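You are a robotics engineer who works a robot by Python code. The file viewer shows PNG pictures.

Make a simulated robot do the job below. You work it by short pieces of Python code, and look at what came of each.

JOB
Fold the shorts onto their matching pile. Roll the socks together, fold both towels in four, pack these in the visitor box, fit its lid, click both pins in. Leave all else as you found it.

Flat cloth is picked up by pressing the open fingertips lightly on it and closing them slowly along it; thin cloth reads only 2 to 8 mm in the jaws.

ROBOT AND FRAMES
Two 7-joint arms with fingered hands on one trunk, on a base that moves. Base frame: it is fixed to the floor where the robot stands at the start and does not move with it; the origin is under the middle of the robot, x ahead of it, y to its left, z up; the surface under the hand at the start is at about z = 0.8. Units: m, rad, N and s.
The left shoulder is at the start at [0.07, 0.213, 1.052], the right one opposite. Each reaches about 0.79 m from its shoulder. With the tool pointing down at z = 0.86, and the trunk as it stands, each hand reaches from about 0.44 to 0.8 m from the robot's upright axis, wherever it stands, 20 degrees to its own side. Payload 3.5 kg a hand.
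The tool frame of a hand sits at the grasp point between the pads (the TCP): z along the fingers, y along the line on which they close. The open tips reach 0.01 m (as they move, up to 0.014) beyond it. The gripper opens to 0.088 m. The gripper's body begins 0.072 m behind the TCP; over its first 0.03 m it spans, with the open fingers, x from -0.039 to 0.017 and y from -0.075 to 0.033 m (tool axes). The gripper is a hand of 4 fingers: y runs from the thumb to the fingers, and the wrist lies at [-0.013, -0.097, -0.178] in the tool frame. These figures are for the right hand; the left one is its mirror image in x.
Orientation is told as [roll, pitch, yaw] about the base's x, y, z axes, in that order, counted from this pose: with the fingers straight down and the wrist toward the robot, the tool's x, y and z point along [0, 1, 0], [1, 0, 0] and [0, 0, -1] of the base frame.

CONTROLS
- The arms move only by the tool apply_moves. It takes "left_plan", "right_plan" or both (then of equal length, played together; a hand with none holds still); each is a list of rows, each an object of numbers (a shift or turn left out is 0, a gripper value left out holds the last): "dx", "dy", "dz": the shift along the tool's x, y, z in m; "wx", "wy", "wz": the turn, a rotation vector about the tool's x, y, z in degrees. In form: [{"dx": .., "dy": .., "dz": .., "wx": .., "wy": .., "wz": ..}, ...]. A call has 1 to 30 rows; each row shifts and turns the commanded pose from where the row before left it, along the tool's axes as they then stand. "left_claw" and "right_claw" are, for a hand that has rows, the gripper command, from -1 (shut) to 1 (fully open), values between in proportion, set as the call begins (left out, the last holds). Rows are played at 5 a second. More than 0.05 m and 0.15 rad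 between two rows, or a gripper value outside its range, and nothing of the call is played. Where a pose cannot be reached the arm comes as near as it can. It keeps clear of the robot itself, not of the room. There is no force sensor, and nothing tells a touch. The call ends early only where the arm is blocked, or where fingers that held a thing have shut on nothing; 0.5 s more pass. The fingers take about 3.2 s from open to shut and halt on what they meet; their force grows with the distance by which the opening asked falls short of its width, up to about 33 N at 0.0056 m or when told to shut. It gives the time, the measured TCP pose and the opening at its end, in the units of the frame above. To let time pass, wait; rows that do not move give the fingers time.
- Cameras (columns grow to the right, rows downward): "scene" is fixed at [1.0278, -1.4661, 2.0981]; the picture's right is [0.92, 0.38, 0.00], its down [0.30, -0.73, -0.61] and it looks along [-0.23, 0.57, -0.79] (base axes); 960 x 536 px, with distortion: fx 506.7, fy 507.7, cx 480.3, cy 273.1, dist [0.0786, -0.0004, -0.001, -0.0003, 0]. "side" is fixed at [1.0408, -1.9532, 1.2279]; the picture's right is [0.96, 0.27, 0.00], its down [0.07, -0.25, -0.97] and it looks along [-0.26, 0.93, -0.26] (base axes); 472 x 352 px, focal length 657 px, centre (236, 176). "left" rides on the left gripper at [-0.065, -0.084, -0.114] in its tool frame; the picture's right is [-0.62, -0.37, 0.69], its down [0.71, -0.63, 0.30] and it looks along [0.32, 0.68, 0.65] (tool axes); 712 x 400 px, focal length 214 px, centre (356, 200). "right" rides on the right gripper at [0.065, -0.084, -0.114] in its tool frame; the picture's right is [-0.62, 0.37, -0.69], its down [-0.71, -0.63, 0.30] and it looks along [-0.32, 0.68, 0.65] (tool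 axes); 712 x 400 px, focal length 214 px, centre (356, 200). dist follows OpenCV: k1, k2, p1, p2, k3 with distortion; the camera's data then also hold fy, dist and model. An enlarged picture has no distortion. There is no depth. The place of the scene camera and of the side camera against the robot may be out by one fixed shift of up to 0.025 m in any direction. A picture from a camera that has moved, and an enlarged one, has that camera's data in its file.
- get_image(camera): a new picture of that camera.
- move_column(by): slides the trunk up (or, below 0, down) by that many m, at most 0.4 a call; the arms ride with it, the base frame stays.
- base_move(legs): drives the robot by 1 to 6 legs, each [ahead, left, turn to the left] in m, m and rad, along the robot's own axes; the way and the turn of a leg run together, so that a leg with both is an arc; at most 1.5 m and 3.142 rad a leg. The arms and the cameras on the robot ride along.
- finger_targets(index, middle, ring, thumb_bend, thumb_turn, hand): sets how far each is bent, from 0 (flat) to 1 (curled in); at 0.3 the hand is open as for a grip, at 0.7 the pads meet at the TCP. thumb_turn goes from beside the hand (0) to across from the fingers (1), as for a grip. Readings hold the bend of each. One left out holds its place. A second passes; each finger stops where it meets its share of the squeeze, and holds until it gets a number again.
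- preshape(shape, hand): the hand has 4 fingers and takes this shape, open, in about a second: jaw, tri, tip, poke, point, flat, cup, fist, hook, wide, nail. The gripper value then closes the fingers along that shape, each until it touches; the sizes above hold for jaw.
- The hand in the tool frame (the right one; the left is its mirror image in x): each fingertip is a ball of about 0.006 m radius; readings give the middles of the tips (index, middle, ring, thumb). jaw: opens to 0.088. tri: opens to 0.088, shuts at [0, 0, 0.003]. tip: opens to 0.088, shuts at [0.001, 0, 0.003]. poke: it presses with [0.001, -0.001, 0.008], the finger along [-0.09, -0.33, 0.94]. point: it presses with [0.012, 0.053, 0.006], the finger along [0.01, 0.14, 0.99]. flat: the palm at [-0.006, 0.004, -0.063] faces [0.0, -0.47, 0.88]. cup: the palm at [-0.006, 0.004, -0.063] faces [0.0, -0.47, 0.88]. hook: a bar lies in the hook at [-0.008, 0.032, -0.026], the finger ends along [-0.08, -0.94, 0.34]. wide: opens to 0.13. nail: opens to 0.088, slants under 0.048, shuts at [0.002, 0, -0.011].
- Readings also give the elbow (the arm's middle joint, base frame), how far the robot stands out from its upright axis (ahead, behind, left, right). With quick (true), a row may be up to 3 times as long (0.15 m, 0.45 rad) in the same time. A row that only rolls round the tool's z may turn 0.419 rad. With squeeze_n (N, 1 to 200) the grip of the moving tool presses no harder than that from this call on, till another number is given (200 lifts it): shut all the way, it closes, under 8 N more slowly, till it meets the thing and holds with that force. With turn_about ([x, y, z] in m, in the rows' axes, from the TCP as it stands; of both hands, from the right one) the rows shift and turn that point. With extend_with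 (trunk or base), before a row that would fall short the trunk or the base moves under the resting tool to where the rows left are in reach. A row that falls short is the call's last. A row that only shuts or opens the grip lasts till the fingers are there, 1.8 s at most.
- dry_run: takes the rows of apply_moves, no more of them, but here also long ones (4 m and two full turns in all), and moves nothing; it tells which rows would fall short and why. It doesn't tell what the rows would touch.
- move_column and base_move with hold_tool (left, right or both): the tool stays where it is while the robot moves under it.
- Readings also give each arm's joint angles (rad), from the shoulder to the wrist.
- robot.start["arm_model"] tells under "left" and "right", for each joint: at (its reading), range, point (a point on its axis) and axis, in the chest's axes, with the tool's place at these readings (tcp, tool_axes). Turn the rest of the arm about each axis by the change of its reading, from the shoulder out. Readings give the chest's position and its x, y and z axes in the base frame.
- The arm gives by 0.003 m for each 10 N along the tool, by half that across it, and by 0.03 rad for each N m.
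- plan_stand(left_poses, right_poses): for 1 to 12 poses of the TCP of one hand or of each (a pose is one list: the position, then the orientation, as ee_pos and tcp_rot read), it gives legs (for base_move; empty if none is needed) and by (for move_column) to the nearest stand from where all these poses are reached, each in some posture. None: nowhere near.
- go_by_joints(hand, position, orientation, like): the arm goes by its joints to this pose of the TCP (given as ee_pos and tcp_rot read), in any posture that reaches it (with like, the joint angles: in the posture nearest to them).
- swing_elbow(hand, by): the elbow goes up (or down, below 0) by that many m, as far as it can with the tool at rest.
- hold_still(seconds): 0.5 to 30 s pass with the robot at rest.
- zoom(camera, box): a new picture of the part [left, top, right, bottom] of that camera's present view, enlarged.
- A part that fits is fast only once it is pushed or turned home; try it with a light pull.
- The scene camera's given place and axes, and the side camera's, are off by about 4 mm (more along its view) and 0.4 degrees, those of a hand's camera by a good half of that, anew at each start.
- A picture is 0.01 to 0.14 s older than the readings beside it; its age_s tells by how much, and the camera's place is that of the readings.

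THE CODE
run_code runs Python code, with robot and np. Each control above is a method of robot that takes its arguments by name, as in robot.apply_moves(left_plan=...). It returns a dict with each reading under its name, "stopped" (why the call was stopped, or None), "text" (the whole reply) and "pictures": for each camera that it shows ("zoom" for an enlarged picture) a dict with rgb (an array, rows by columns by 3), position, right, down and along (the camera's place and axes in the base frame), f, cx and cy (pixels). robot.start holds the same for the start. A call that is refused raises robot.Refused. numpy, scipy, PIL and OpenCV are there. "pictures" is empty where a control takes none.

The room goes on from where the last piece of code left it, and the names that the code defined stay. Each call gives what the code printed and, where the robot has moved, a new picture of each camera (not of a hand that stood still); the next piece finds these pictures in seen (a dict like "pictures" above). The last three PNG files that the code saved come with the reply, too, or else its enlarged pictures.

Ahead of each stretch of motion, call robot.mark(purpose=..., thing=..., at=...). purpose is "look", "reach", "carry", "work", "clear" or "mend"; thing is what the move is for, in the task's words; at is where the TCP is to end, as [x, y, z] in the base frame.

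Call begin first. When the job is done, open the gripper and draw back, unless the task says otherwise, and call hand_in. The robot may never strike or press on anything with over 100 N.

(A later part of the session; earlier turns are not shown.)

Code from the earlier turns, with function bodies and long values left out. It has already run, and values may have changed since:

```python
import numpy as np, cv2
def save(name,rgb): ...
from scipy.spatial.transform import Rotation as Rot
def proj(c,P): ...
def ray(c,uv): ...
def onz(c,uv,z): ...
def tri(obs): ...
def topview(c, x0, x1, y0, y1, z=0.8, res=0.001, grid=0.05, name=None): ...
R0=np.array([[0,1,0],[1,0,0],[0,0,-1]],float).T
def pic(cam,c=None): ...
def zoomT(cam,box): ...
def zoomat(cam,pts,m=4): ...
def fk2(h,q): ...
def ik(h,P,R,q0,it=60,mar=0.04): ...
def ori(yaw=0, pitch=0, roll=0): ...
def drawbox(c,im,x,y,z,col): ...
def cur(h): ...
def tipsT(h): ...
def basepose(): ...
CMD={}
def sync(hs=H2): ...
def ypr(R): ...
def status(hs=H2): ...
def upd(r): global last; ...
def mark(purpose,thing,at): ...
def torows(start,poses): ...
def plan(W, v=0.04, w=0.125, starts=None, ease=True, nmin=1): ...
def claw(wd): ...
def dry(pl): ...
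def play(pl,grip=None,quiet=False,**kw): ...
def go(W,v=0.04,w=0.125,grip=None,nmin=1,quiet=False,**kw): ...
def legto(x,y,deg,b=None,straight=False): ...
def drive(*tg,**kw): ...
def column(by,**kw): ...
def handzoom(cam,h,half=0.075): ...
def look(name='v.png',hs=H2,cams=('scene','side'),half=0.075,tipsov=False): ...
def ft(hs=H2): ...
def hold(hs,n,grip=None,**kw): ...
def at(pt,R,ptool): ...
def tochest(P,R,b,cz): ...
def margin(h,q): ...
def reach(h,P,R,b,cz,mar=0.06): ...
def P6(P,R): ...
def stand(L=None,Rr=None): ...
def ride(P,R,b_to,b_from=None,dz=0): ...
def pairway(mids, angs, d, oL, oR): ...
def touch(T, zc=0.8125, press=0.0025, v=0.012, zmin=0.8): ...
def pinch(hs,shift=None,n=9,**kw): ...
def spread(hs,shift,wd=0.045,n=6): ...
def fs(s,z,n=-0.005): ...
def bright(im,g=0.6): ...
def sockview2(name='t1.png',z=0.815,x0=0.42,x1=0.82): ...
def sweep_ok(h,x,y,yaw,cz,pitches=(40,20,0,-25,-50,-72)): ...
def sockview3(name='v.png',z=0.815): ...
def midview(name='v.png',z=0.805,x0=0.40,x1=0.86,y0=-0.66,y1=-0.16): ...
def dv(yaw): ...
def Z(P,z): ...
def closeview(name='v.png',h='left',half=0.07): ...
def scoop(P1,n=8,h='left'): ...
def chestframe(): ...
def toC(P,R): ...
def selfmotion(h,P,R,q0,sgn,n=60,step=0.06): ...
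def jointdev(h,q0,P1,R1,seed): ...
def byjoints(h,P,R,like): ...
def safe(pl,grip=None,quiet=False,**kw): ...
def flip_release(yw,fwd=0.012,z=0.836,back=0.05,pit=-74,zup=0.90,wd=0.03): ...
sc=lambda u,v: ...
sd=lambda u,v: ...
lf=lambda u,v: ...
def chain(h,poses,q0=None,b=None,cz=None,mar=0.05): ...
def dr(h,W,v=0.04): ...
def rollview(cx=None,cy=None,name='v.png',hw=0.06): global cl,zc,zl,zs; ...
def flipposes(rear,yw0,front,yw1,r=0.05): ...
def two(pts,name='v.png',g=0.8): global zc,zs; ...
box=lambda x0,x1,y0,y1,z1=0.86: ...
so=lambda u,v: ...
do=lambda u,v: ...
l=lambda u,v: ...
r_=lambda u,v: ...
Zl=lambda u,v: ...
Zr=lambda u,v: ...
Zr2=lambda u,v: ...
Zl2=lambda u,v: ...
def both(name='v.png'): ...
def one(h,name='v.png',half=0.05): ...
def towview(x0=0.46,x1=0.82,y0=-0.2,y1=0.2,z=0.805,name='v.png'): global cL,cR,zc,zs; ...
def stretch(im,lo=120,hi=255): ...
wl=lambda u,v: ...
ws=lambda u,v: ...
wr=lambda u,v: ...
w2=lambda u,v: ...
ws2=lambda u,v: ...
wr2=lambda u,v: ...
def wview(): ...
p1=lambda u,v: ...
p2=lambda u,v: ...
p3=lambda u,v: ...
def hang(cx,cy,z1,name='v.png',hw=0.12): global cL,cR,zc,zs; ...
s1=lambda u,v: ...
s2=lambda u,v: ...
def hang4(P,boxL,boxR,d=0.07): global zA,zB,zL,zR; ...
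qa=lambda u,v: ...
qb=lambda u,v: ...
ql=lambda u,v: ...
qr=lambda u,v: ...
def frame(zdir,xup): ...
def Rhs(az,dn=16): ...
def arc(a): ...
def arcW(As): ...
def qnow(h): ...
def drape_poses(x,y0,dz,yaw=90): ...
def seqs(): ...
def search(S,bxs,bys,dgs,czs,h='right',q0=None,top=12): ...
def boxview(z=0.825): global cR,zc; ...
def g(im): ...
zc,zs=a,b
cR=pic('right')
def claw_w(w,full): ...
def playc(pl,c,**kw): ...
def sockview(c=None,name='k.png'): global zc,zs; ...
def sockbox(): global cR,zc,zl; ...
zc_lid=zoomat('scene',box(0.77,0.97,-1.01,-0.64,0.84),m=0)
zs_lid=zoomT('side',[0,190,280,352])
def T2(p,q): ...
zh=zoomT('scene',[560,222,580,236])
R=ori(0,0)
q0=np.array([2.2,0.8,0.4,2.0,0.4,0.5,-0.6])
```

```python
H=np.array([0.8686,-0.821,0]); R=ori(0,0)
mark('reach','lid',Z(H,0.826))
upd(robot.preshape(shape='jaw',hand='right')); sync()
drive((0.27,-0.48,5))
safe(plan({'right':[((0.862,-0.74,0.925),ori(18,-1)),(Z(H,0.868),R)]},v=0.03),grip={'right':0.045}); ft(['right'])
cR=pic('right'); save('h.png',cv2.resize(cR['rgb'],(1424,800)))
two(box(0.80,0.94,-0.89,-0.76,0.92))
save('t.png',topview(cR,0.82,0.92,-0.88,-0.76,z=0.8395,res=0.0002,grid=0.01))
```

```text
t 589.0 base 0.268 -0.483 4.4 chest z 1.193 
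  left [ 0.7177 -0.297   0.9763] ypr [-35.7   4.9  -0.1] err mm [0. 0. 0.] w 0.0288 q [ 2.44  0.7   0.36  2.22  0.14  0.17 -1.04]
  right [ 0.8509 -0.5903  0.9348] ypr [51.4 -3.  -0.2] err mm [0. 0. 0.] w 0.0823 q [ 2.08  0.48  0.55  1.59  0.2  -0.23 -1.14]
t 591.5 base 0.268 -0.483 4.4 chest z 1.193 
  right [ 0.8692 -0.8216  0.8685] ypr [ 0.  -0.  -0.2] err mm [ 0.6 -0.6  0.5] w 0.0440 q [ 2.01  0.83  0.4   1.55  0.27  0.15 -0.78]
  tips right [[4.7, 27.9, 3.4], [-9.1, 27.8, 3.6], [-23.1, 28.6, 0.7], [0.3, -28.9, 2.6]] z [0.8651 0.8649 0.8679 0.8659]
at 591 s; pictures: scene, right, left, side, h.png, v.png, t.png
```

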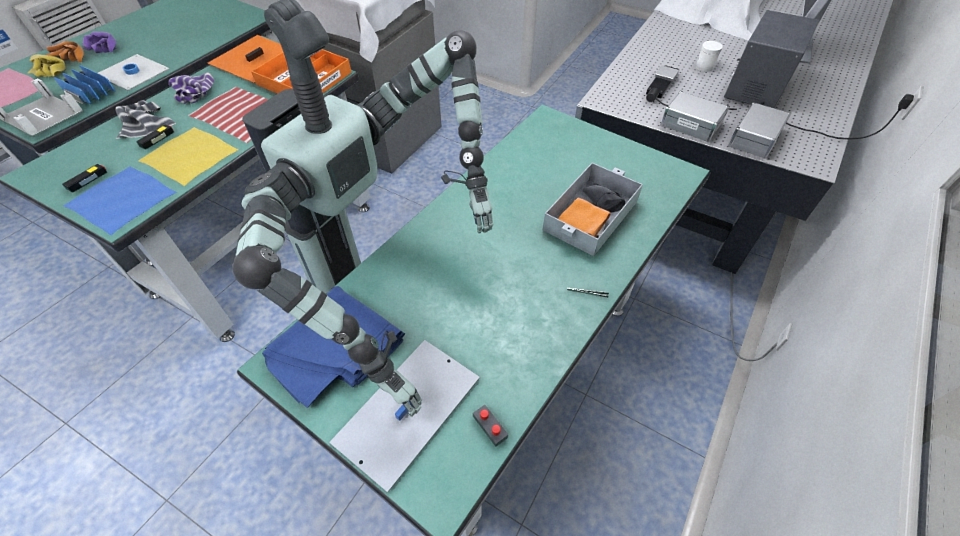

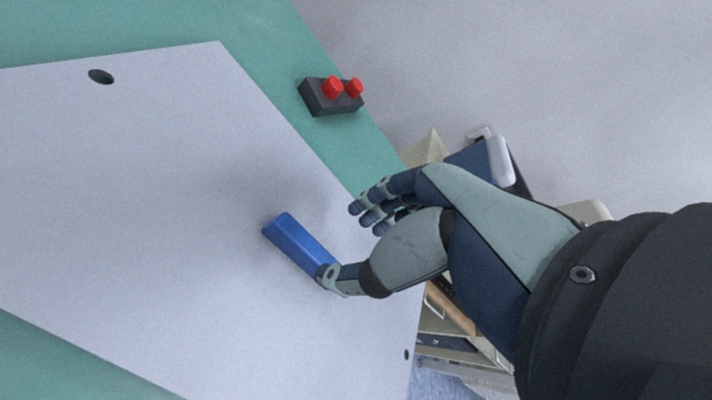

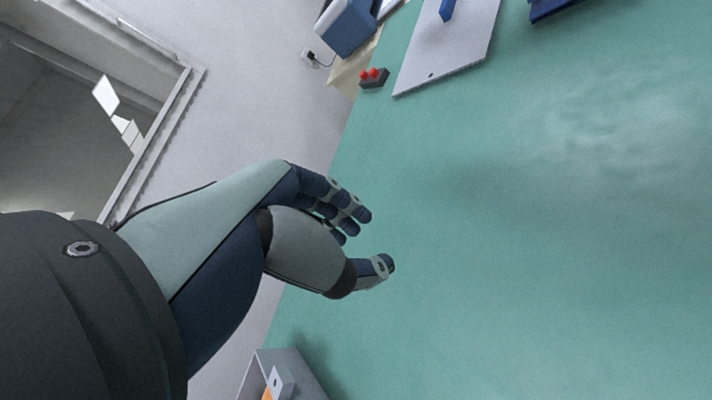

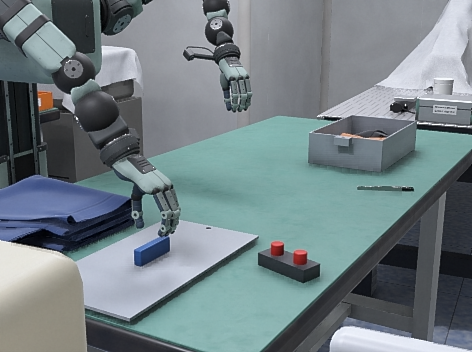

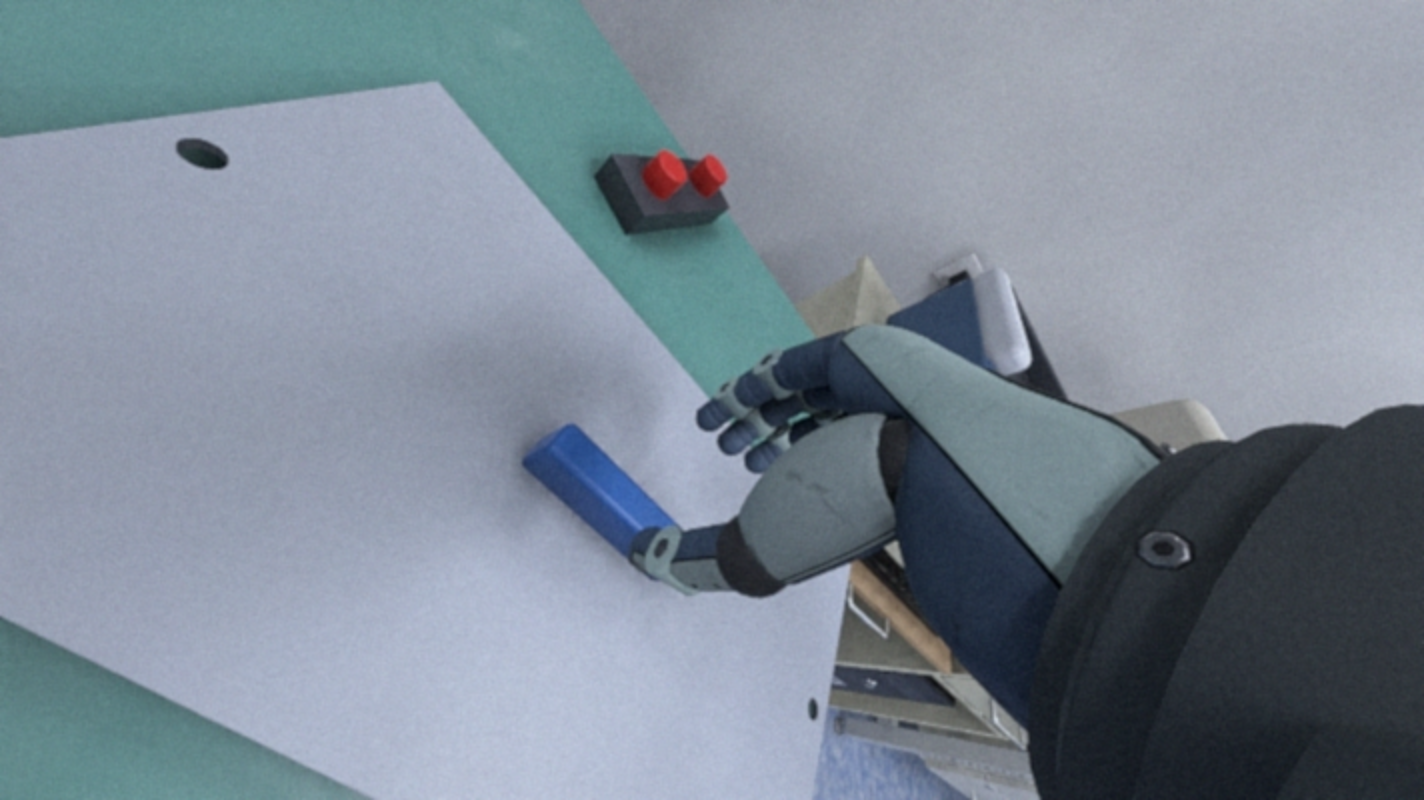

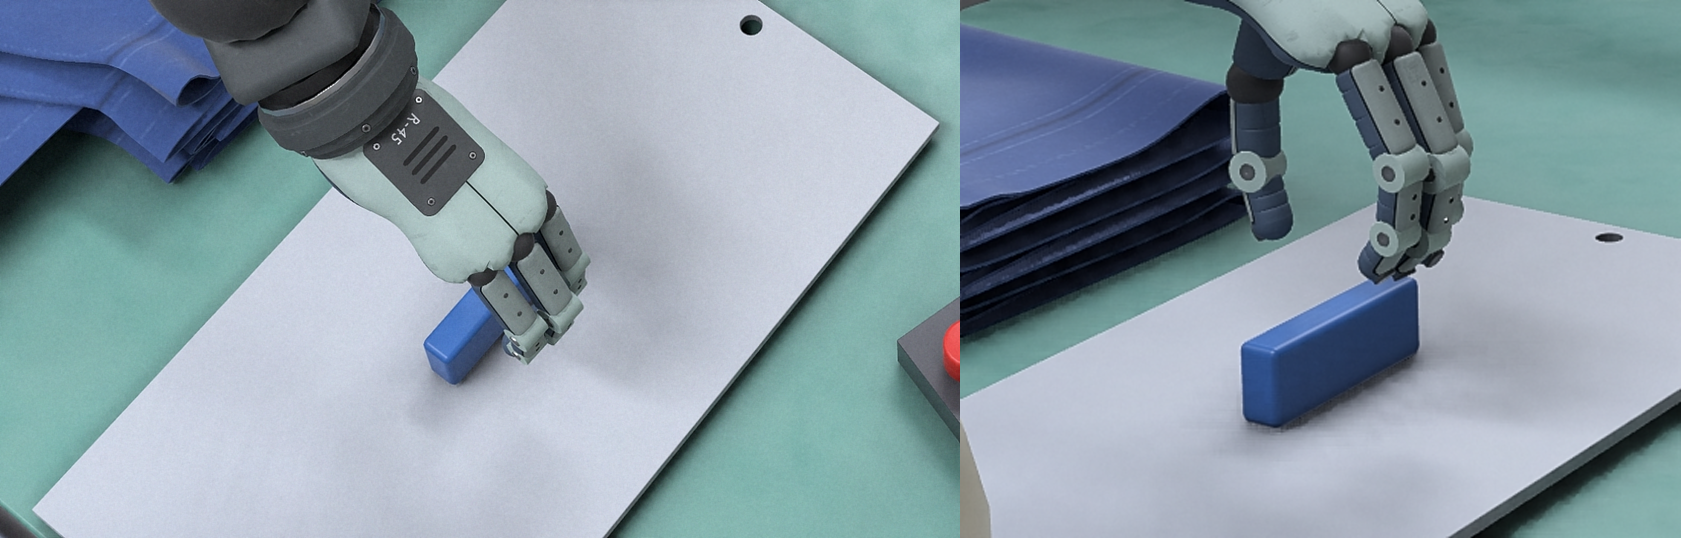

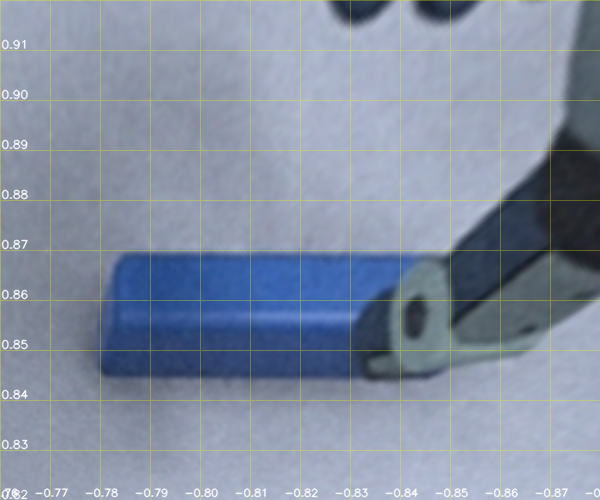

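```python
def darkcenter(c,uv,rad,thr=0.6):
    im=c['rgb'].astype(float).mean(2); u,v=int(uv[0]),int(uv[1]); w=im[max(0,v-rad):v+rad+1,max(0,u-rad):u+rad+1]
    bg=np.percentile(w,85); m=(w<bg*thr).astype(np.uint8)
    n,lab,st,ce=cv2.connectedComponentsWithStats(m); k=1+np.argmax(st[1:,4])
    cn=max(cv2.findContours((lab==k).astype(np.uint8),cv2.RETR_EXTERNAL,cv2.CHAIN_APPROX_NONE)[0],key=len)
    e=cv2.fitEllipse(cv2.convexHull(cn)) if len(cv2.convexHull(cn))>=5 else ((ce[k][0],ce[k][1]),(0,0),0)
    return np.array([e[0][0]+max(0,u-rad),e[0][1]+max(0,v-rad)])+0.5,e[1]
def zoompt(cam,uv,hw=36):
    W,Hh={'scene':(960,536),'side':(472,352)}.get(cam,(712,400)); hh=hw*Hh/W
    u=min(max(uv[0],hw),W-hw); v=min(max(uv[1],hh),Hh-hh)
    return zoomT(cam,[u-hw,v-hh,u+hw,v+hh])
z1=zoompt('right',(101,77),60); z2=zoompt('right',(406.5,354.5),60); z3=zoompt('right',(219,41),60)
save('a.png',np.hstack([z1['rgb'],z2['rgb'],z3['rgb']]))
for z in (0.809,0.8115,0.814,0.8165):
    a1=onz(cR,(101,77),z); a2=onz(cR,(406.5,354.5),z); a3=onz(cR,(219,41),z)
    print(z,a1.round(4),a2.round(4),a3.round(4),np.linalg.norm(a1-a2).round(4),((a1+a2)/2).round(4))
tp=tipsT('right'); print([np.round(proj(zs,t),0) for t in tp], 'scale',721/472)
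print([np.round(np.array(proj(zs,t))*721/472+[960,0],0) for t in tp])
```

```text
0.809 [ 0.8647 -0.6493  0.809 ] [ 0.8623 -1.0005  0.809 ] [ 0.966  -0.6387  0.809 ] 0.3512 [ 0.8635 -0.8249  0.809 ]
0.8115 [ 0.8636 -0.6508  0.8115] [ 0.8612 -0.997   0.8115] [ 0.9634 -0.6404  0.8115] 0.3462 [ 0.8624 -0.8239  0.8115]
0.814 [ 0.8624 -0.6524  0.814 ] [ 0.8601 -0.9935  0.814 ] [ 0.9608 -0.6421  0.814 ] 0.3411 [ 0.8612 -0.823   0.814 ]
0.8165 [ 0.8613 -0.654   0.8165] [ 0.8589 -0.99    0.8165] [ 0.9582 -0.6438  0.8165] 0.336 [ 0.8601 -0.822   0.8165]
Traceback (most recent call last):
  File "code206", line 17, in <module>
    tp=tipsT('right'); print([np.round(proj(zs,t),0) for t in tp], 'scale',721/472)
                              ~~~~~~~~^^^^^^^^^^^^^^
ValueError: setting an array element with a sequence. The requested array has an inhomogeneous shape after 1 dimensions. The detected shape was (2,) + inhomogeneous part.
at 591 s; pictures: none, as the robot has not moved
```

```python
H=np.array([0.864,-0.822,0]); R=ori(-0.3,0)
mark('reach','lid',Z(H,0.8255))
safe(plan({'right':[(Z(H,0.85),R),(Z(H,0.8255),R)]},v=0.014),grip={'right':0.034},quiet=True)
hold(['right'],5,grip={'right':0}); ft(['right'])
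mark('carry','lid',(0.865,-0.815,0.875))
safe(plan({'right':[(Z(H,0.845),R),((0.865,-0.815,0.875),R)]},v=0.012)); ft(['right'])
def lidview(c,name='v.png'):
    global zc,zs,cR
    pts=[[c[0]+dx,c[1]+dy,c[2]+dz] for dx in(-0.11,0.11) for dy in (-0.2,0.2) for dz in(-0.03,0.02)]
    two(pts,name); cR=pic('right'); save('h.png',cv2.resize(cR['rgb'],(1424,800)))
lidview(cur('right')[0]-[0,0,0.014])
```

```text
t 595.4 base 0.268 -0.483 4.4 chest z 1.193 
  right [ 0.8639 -0.8232  0.8259] ypr [-0.2 -0.  -0.3] err mm [-0.1 -1.2  0.4] w 0.0078 q [ 1.88  0.81  0.4   1.49  0.18  0.2  -0.78]
  tips right [[5.8, 8.7, 3.1], [-7.9, 8.7, 2.2], [-22.8, 9.2, 0.1], [0.6, -14.4, 2.0]] z [0.8228 0.8237 0.8259 0.8239]
t 597.1 base 0.268 -0.483 4.4 chest z 1.192 
  right [ 0.865  -0.8162  0.8745] ypr [-0.4 -0.  -0.2] err mm [-0.  -1.2 -0.5] w 0.0076 q [ 2.04  0.84  0.42  1.59  0.31  0.18 -0.78]
  tips right [[4.6, 9.8, 2.8], [-8.1, 7.6, 2.9], [-23.5, 5.3, -0.2], [2.8, -13.0, 2.6]] z [0.8717 0.8716 0.8748 0.8719]
at 597 s; pictures: scene, right, side, v.png, h.png
```

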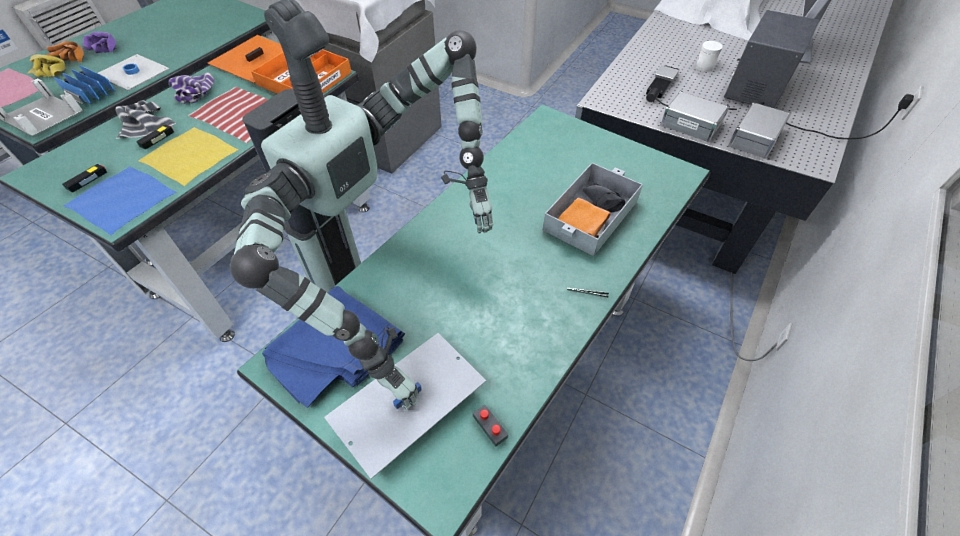

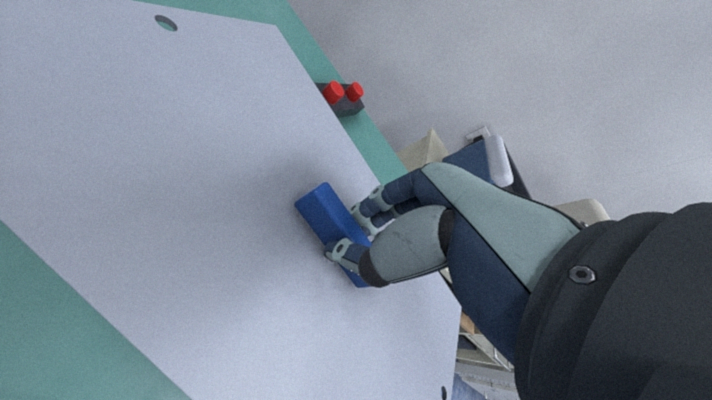

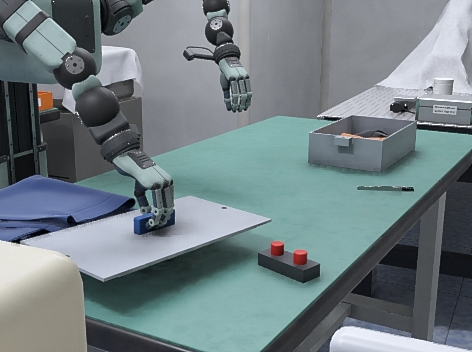

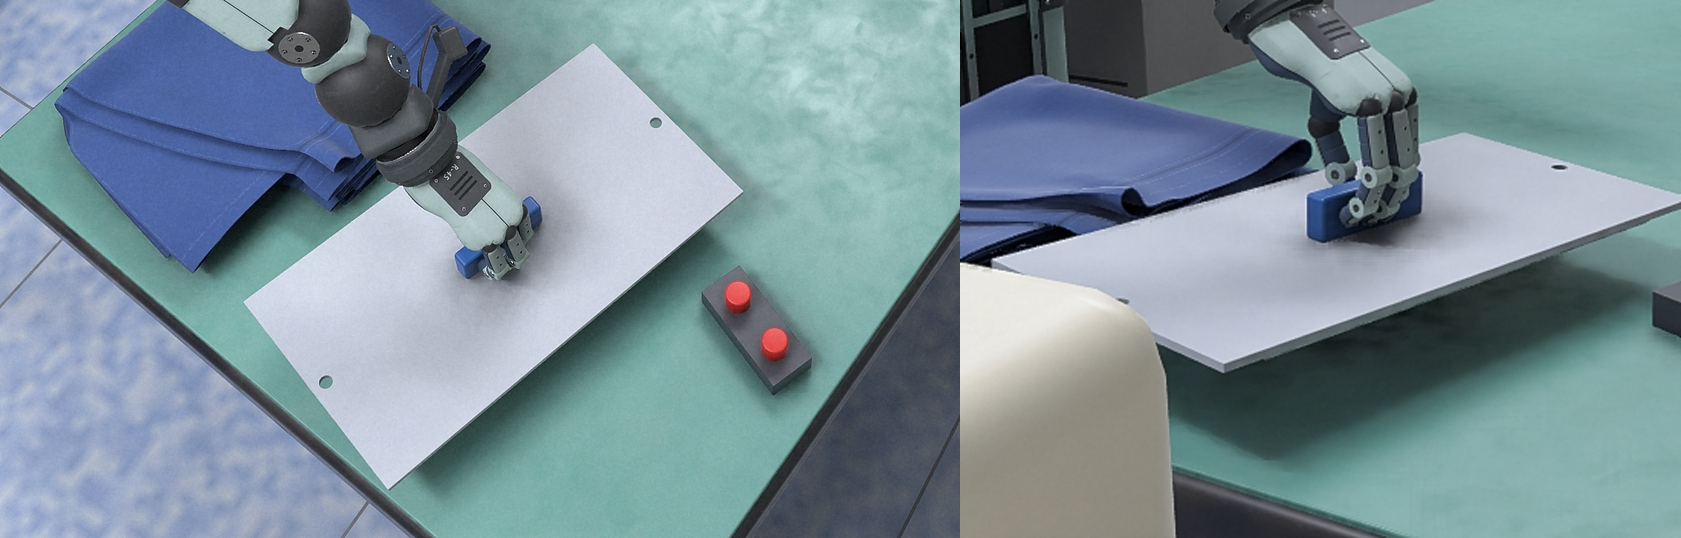

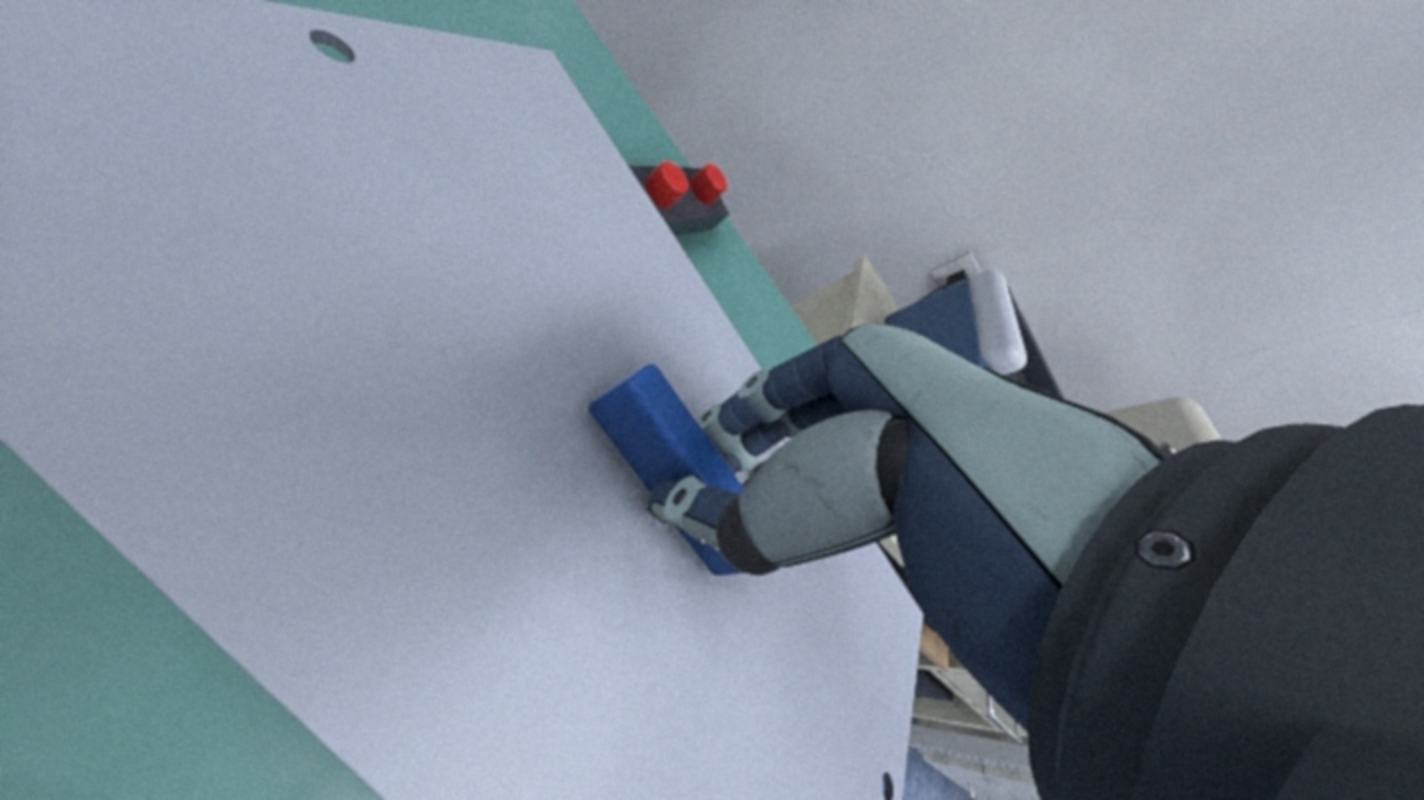

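```python
from scipy.optimize import least_squares
LID={'nl':(-0.1,0.185,0),'fl':(0.1,0.185,0),'fr':(0.1,-0.185,0),'nr':(-0.1,-0.185,0),'hL':(0,0.1732,0),'hR':(0,-0.1732,0)}
def fitlid(obs,x0):
    # obs: list of (name,(cam,uv))
    def res(x):
        Rr=Rot.from_euler('ZYX',x[3:],degrees=True).as_matrix(); o=[]
        for n,(c,uv) in obs:
            P=x[:3]+Rr@np.array(LID[n]); d=ray(c,uv); v=P-c['position']; o+=list(v-d*(v@d))
        return np.array(o)*1000
    s=least_squares(res,x0,x_scale=[1e-3]*3+[0.3]*3); print('lid',s.x[:3].round(4),'yaw,pitch,roll',s.x[3:].round(2),'rms mm',np.sqrt((s.fun**2).mean()).round(2)); return s.x
obs=[('nl',s1(594,43.5)),('fl',s1(743,191)),('fr',s1(389,489.5)),('nr',s1(244,301)),('hL',s1(656,122.5)),('hR',s1(325.5,382)),('nl',s2(1464,133)),('fr',s2(1224,364)),('hL',s2(1559,167))]
x=fitlid(obs,[0.865,-0.815,0.86,-10,0,0])
P,Rh=cur('right'); Rl=Rot.from_euler('ZYX',x[3:],degrees=True).as_matrix()
lid_p=Rh.T@(x[:3]-P); lid_R=Rh.T@Rl; print(lid_p.round(4))
ref_px={'hL':(166,23.5),'fl':(276.5,25.5)}
print(onz(cR,(166,23.5),0.86),onz(cR,(276.5,25.5),0.86),onz(cR,(444,393),0.86))
```

```text
lid [ 0.8683 -0.8156  0.8605] yaw,pitch,roll [-10.6    0.98  -1.79] rms mm 0.27
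[0.0007 0.0033 0.014 ]
[ 0.89149452 -0.65097419  0.86      ] [ 0.98560139 -0.65965765  0.86      ] [ 0.83334148 -0.99833572  0.86      ]
at 597 s; pictures: none, as the robot has not moved
```

```python
def hand4lid(Pl,yaw=0,pitch=0,roll=0):
    Rl=Rot.from_euler('ZYX',[yaw,pitch,roll],degrees=True).as_matrix(); Rh=Rl@lid_R.T
    return np.array(Pl,float)-Rh@lid_p,Rh
BOXC=np.array([0.908,0.1085,0]); B=(0.27,0.06,16)
Pt,Rt=hand4lid(Z(BOXC,0.922)); Pp,Rp=ride(Pt,Rt,B); print(Pp,ypr(Rp))
for q,e in chain('right',[(Pt,Rt),hand4lid(Z(BOXC,0.885))],qnow('right'),B): print(q.round(2),round(e,4))
mark('carry','lid',hand4lid(Z(BOXC,0.888))[0])
ok=safe(plan({'right':[((0.873,-0.775,0.918),Rp),(Pp,Rp)]},v=0.025))
if ok:
    drive(B); ft(['right'])
    lidview(Z(BOXC,0.90))
```

```text
[ 0.89895654 -0.56474837  0.93594094] [-1.38700036  1.27923111  1.41258504]
[ 1.96  0.26  0.76  1.46  0.71  0.19 -0.24] 0.0
[ 1.88  0.25  0.74  1.42  0.66  0.24 -0.25] 0.0
t 600.4 base 0.268 -0.483 4.4 chest z 1.192 
  right [ 0.8992 -0.5652  0.9366] ypr [-1.5  1.5  1.3] err mm [ 0.2 -0.5  0.7] w 0.0076 q [ 2.    0.25  0.74  1.51  0.71  0.2  -0.2 ]
t 604.2 base 0.270 0.061 16.4 chest z 1.192 
  left [0.668  0.3365 0.9761] ypr [-23.4   4.9  -0.1] err mm [0. 0. 0.] w 0.0288 q [ 2.44  0.7   0.36  2.22  0.14  0.17 -1.04]
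  right [0.9016 0.1125 0.9362] ypr [10.7  1.5  1.2] err mm [0. 0. 0.] w 0.0071 q [ 2.    0.25  0.74  1.51  0.71  0.21 -0.19]
  tips right [[4.7, 8.7, 3.1], [-7.9, 8.2, 3.2], [-22.9, 7.9, -0.1], [0.2, -13.5, 2.2]] z [0.9334 0.933  0.936  0.9337]
at 604 s; pictures: scene, right, left, side, v.png, h.png
```

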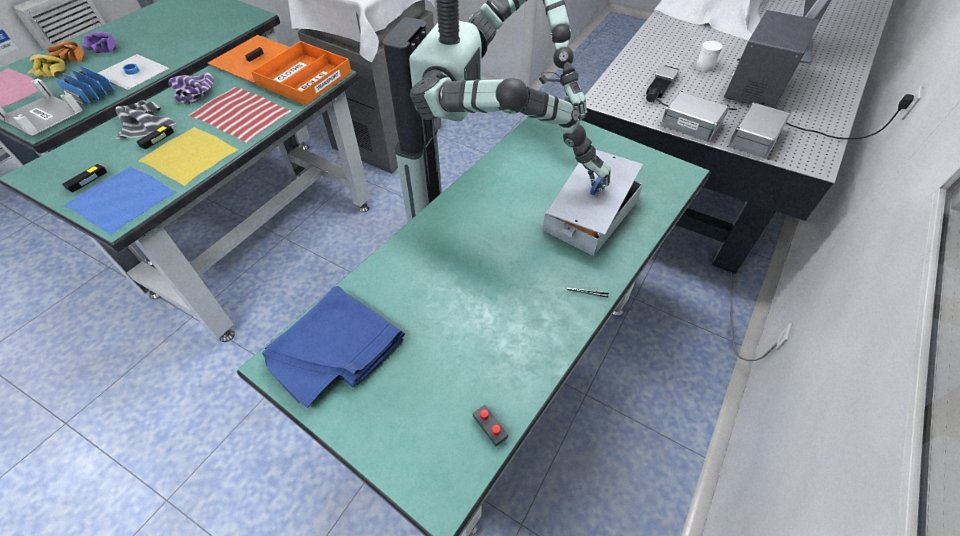

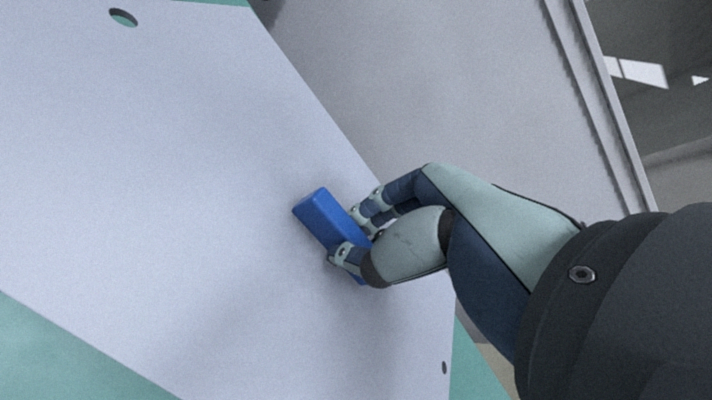

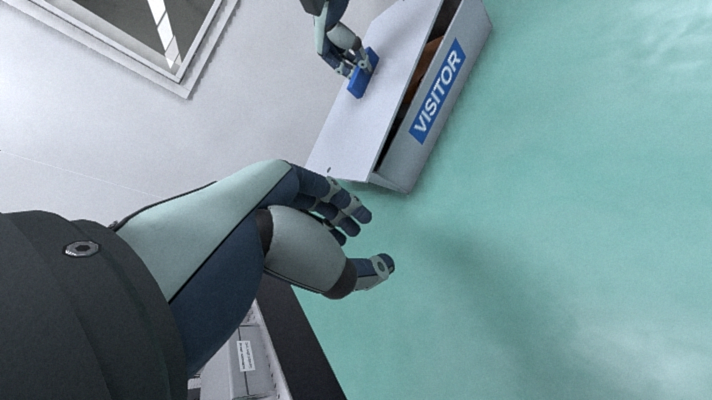

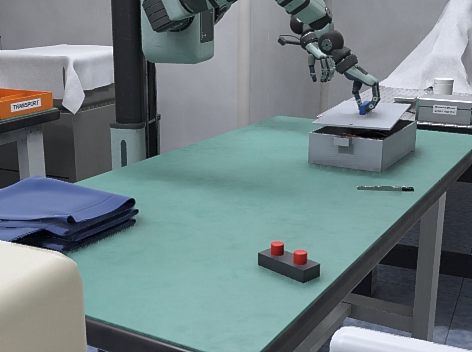

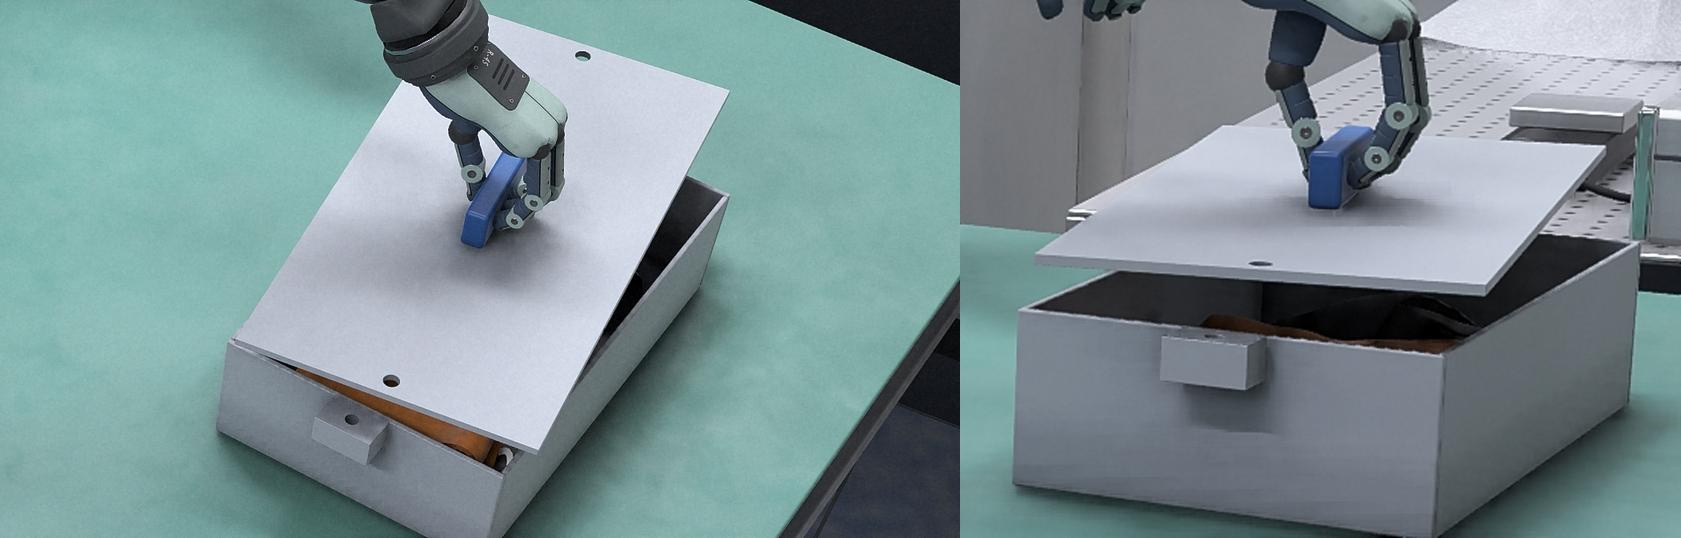

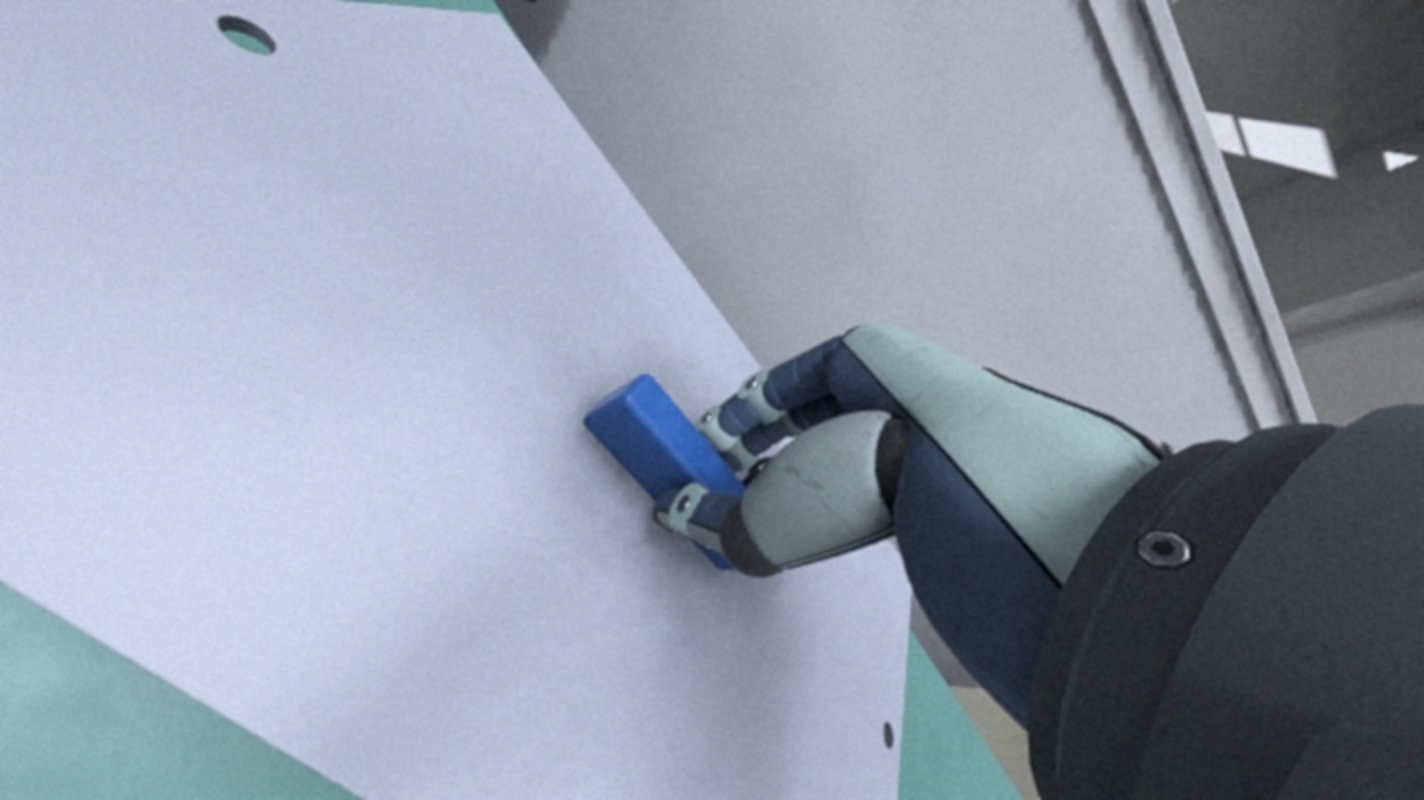

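```python
obs=[('fl',s1(730,91)),('fr',s1(540,449)),('nr',s1(234,338)),('hL',s1(583,56)),('hR',s1(391.5,380.5)),('nl',s2(1224,125)),('fl',s2(1606,145)),('fr',s2(1485,284)),('nr',s2(1035,254)),('hR',s2(1261,263.5))]
x=fitlid(obs,[0.9,0.11,0.92,5,0,0])
def setlid(x):
    global lid_p,lid_R
    P,Rh=cur('right'); Rl=Rot.from_euler('ZYX',x[3:],degrees=True).as_matrix()
    lid_p=Rh.T@(x[:3]-P); lid_R=Rh.T@Rl; print('in hand',lid_p.round(4),Rot.from_matrix(R0@lid_R).as_euler('ZYX',degrees=True).round(2))
setlid(x)
for n,p,q in [('box fr',(503,474),(1443,353)),('box fl',(729,195),(1640,242)),('lug hole',(351.5,419.5),(1213,337))]:
    P,e=tri([s1(*p),s2(*q)]); print(n,P.round(4),np.round(e[0],4), onz(*s1(*p),0.884).round(4))
print(onz(*s1(228,344),0.884))
```

```text
lid [0.9003 0.1193 0.9213] yaw,pitch,roll [ 7.64 -0.61  1.11] rms mm 0.35
in hand [ 0.0066 -0.0004  0.015 ] [-3.08  0.81 -0.17]
box fr [ 1.0078 -0.0524  0.8869] 0.0003 [ 1.0067 -0.0498  0.884 ]
box fl [1.0088 0.266  0.8862] 0.0001 [1.0081 0.2685 0.884 ]
lug hole [ 0.9082 -0.067   0.8857] 0.0001 [ 0.9077 -0.0655  0.884 ]
[ 0.80954948 -0.05485827  0.884     ]
at 604 s; pictures: none, as the robot has not moved
```

```python
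BOXC=np.array([0.9083,0.1065,0])
def lidgo(Pl,ypr_=(-0.1,0,0),v=0.005,w=0.03,via=None):
    # move the hand by the change that takes the lid to the wished pose
    Pc,Rc=cur('right'); Pk,Rk=CMD['right']; W=[]
    for p in ([via] if via is not None else [])+[Pl]:
        Ph,Rh=hand4lid(p,*ypr_); W.append((Pk+(Ph-Pc),Rh@Rc.T@Rk))
    return safe(plan({'right':W},v=v,w=w))
sync()
mark('carry','lid',hand4lid(Z(BOXC,0.89))[0])
lidgo(Z(BOXC,0.902),via=Z(BOXC,0.912)); ft(['right'])
lidview(Z(BOXC,0.89))
```

```text
t 606.0 base 0.270 0.061 16.4 chest z 1.192 
  right [0.9088 0.0993 0.917 ] ypr [3.1 0.7 0.3] err mm [-0.1 -0.6 -0. ] w 0.0071 q [ 1.94  0.21  0.73  1.44  0.79  0.21 -0.08]
  tips right [[4.7, 8.7, 3.1], [-7.9, 8.2, 3.2], [-22.9, 7.9, -0.1], [0.2, -13.5, 2.2]] z [0.914  0.9139 0.9171 0.9146]
at 606 s; pictures: scene, right, side, v.png, h.png
```

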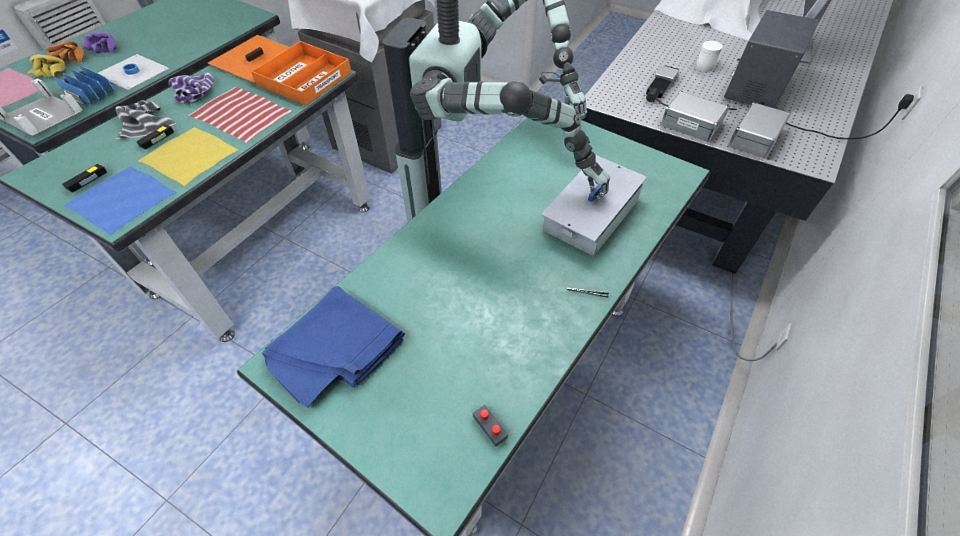

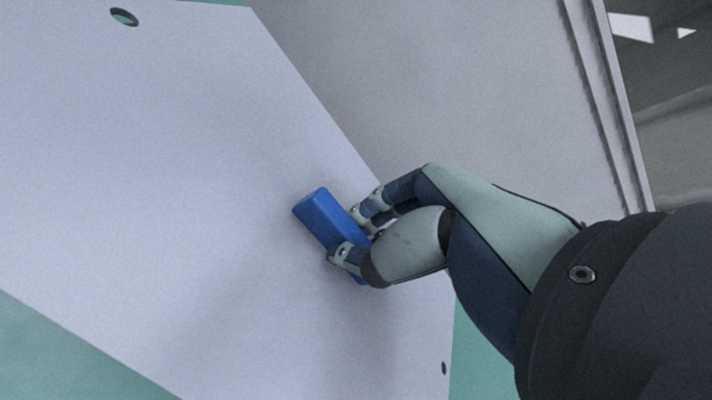

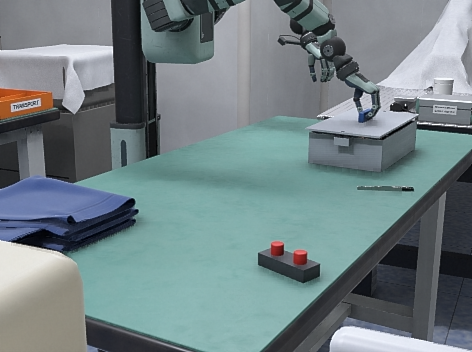

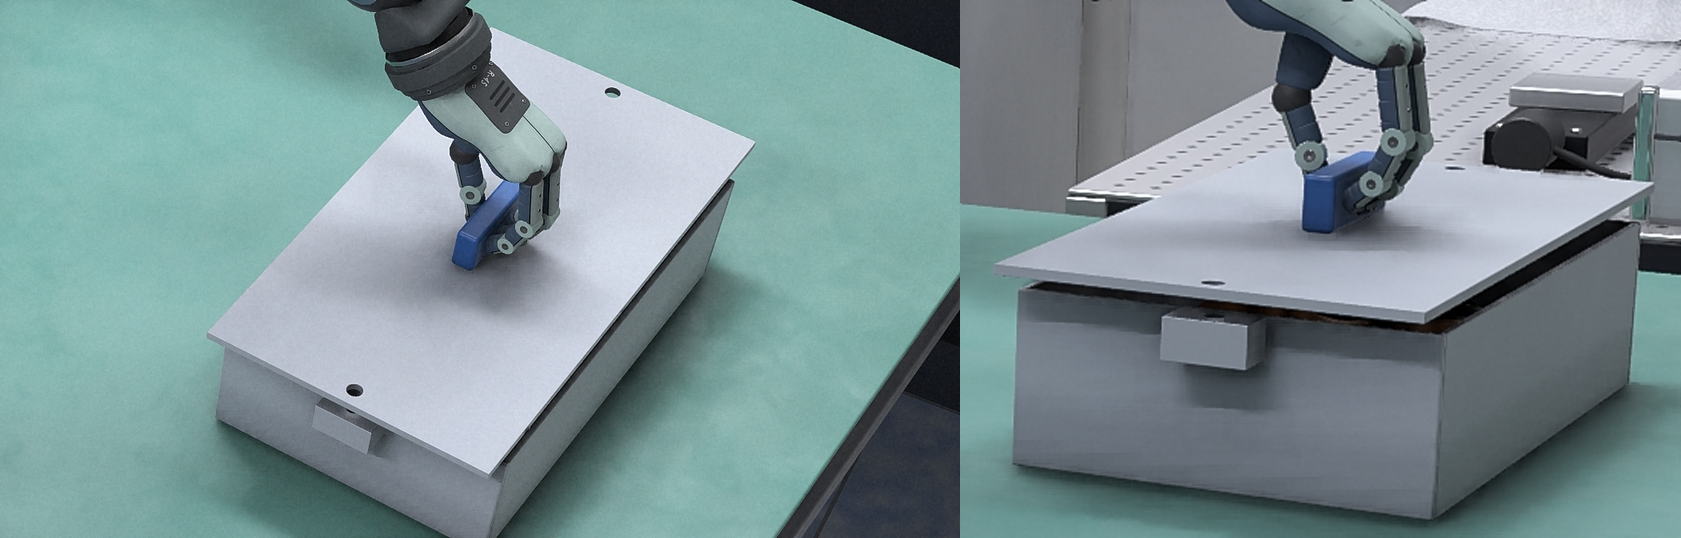

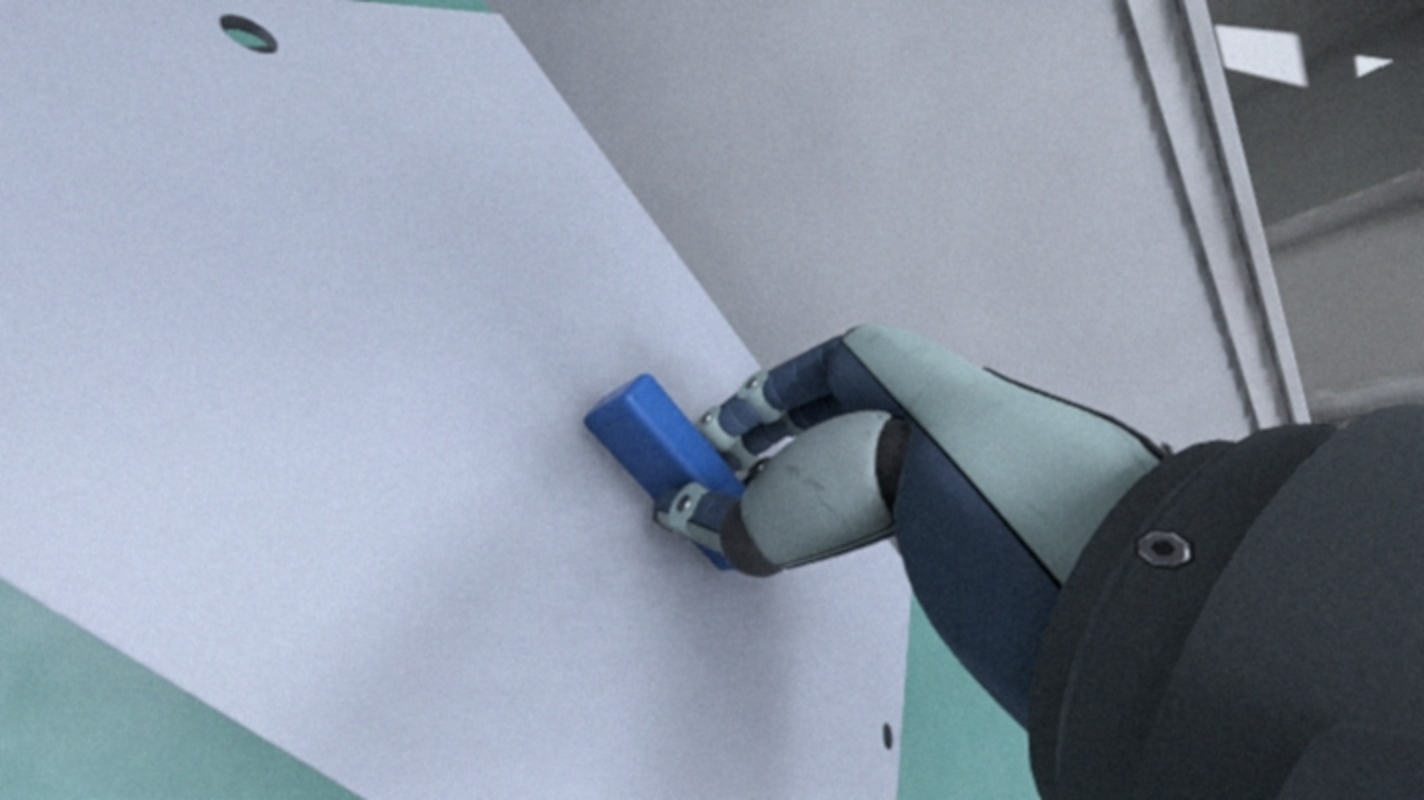

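```python
obs=[('fl',s1(755.5,142)),('fr',s1(490,473)),('nr',s1(207,333.5)),('hL',s1(612.5,92.5)),('hR',s1(354.5,390)),('fl',s2(1654,182)),('fr',s2(1425,313)),('nr',s2(995,264)),('hR',s2(1212.5,282.5)),('hL',s2(1455,168))]
x=fitlid(obs,[0.9,0.11,0.92,5,0,0]); setlid(x)
print(tri([s1(354.5,390),s2(1212.5,282.5)]),tri([s1(612.5,92.5),s2(1455,168)]))
print('lug in side',s2(1213,316), onz(*s2(1213,316),0.8857))
```

```text
lid [0.9077 0.1064 0.9018] yaw,pitch,roll [-0.07  0.05  0.31] rms mm 0.26
in hand [ 0.007  -0.0009  0.0152] [-3.16  0.72 -0.07]
(array([ 0.9071458 , -0.06687918,  0.90102562]), [np.float64(6.921526319871211e-05), np.float64(6.921526319860978e-05)]) (array([0.90767511, 0.28020203, 0.90250481]), [np.float64(8.960096868262407e-05), np.float64(8.960096868255775e-05)])
lug in side ({'position': array([ 1.48842569, -1.63446288,  1.22858282]), 'right': array([0.86766258, 0.49705291, 0.00615619]), 'down': array([ 0.13531957, -0.22430785, -0.96506244]), 'along': array([-0.47835684,  0.83827374, -0.26186656]), 'f': 2480.2, 'cx': -237.9, 'cy': 353.5, 'age_s': 0.049, 'rgb': array([[[121, 121, 127],
        [118, 120, 126],
        [119, 122, 127],
        ...,
        [199, 203, 214],
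        [200, 203, 214],
        [198, 201, 211]],

       [[120, 122, 127],
        [118, 121, 127],
        [117, 121, 126],
        ...,
        [196, 199, 210],
        [196, 200, 210],
        [211, 215, 225]],

       [[119, 121, 127],
        [118, 122, 127],
        [119, 122, 127],
        ...,
        [199, 202, 213],
        [196, 200, 210],
        [198, 202, 212]],

       ...,

       [[110, 153, 150],
        [110, 153, 150],
        [110, 153, 151],
        ...,
        [127, 168, 165],
        [129, 170, 167],
        [128, 170, 167]],

       [[111, 155, 151],
        [110, 153, 150],
        [109, 153, 150],
        ...,
        [128, 169, 166],
        [129, 170, 167],
        [128, 170, 167]],

       [[110, 154, 150],
        [109, 152, 149],
        [108, 151, 148],
        ...,
        [129, 170, 167],
        [130, 172, 169],
        [129, 172, 169]]], shape=(352, 472, 3), dtype=uint8)}, (165.625520110957, 206.75092936802974)) [ 0.90754895 -0.06544473  0.8857    ]
at 606 s; pictures: none, as the robot has not moved
```

```python
BOXC=np.array([0.9082,0.1066,0])
mark('carry','lid',hand4lid(Z(BOXC,0.889))[0])
lidgo(Z(BOXC,0.8895),(-0.1,0,0.15),v=0.003); ft(['right'])
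lidview(Z(BOXC,0.89))
```

```text
t 607.5 base 0.270 0.061 16.4 chest z 1.192 
  right [0.9093 0.0997 0.9065] ypr [3.1 0.9 0.3] err mm [ 0.  -0.5  1.7] w 0.0071 q [ 1.92  0.2   0.72  1.43  0.77  0.22 -0.08]
  tips right [[4.7, 8.7, 3.1], [-7.9, 8.2, 3.2], [-22.9, 7.9, -0.1], [0.8, -13.3, 1.6]] z [0.9036 0.9034 0.9066 0.9047]
at 607 s; pictures: scene, right, side, v.png, h.png
```

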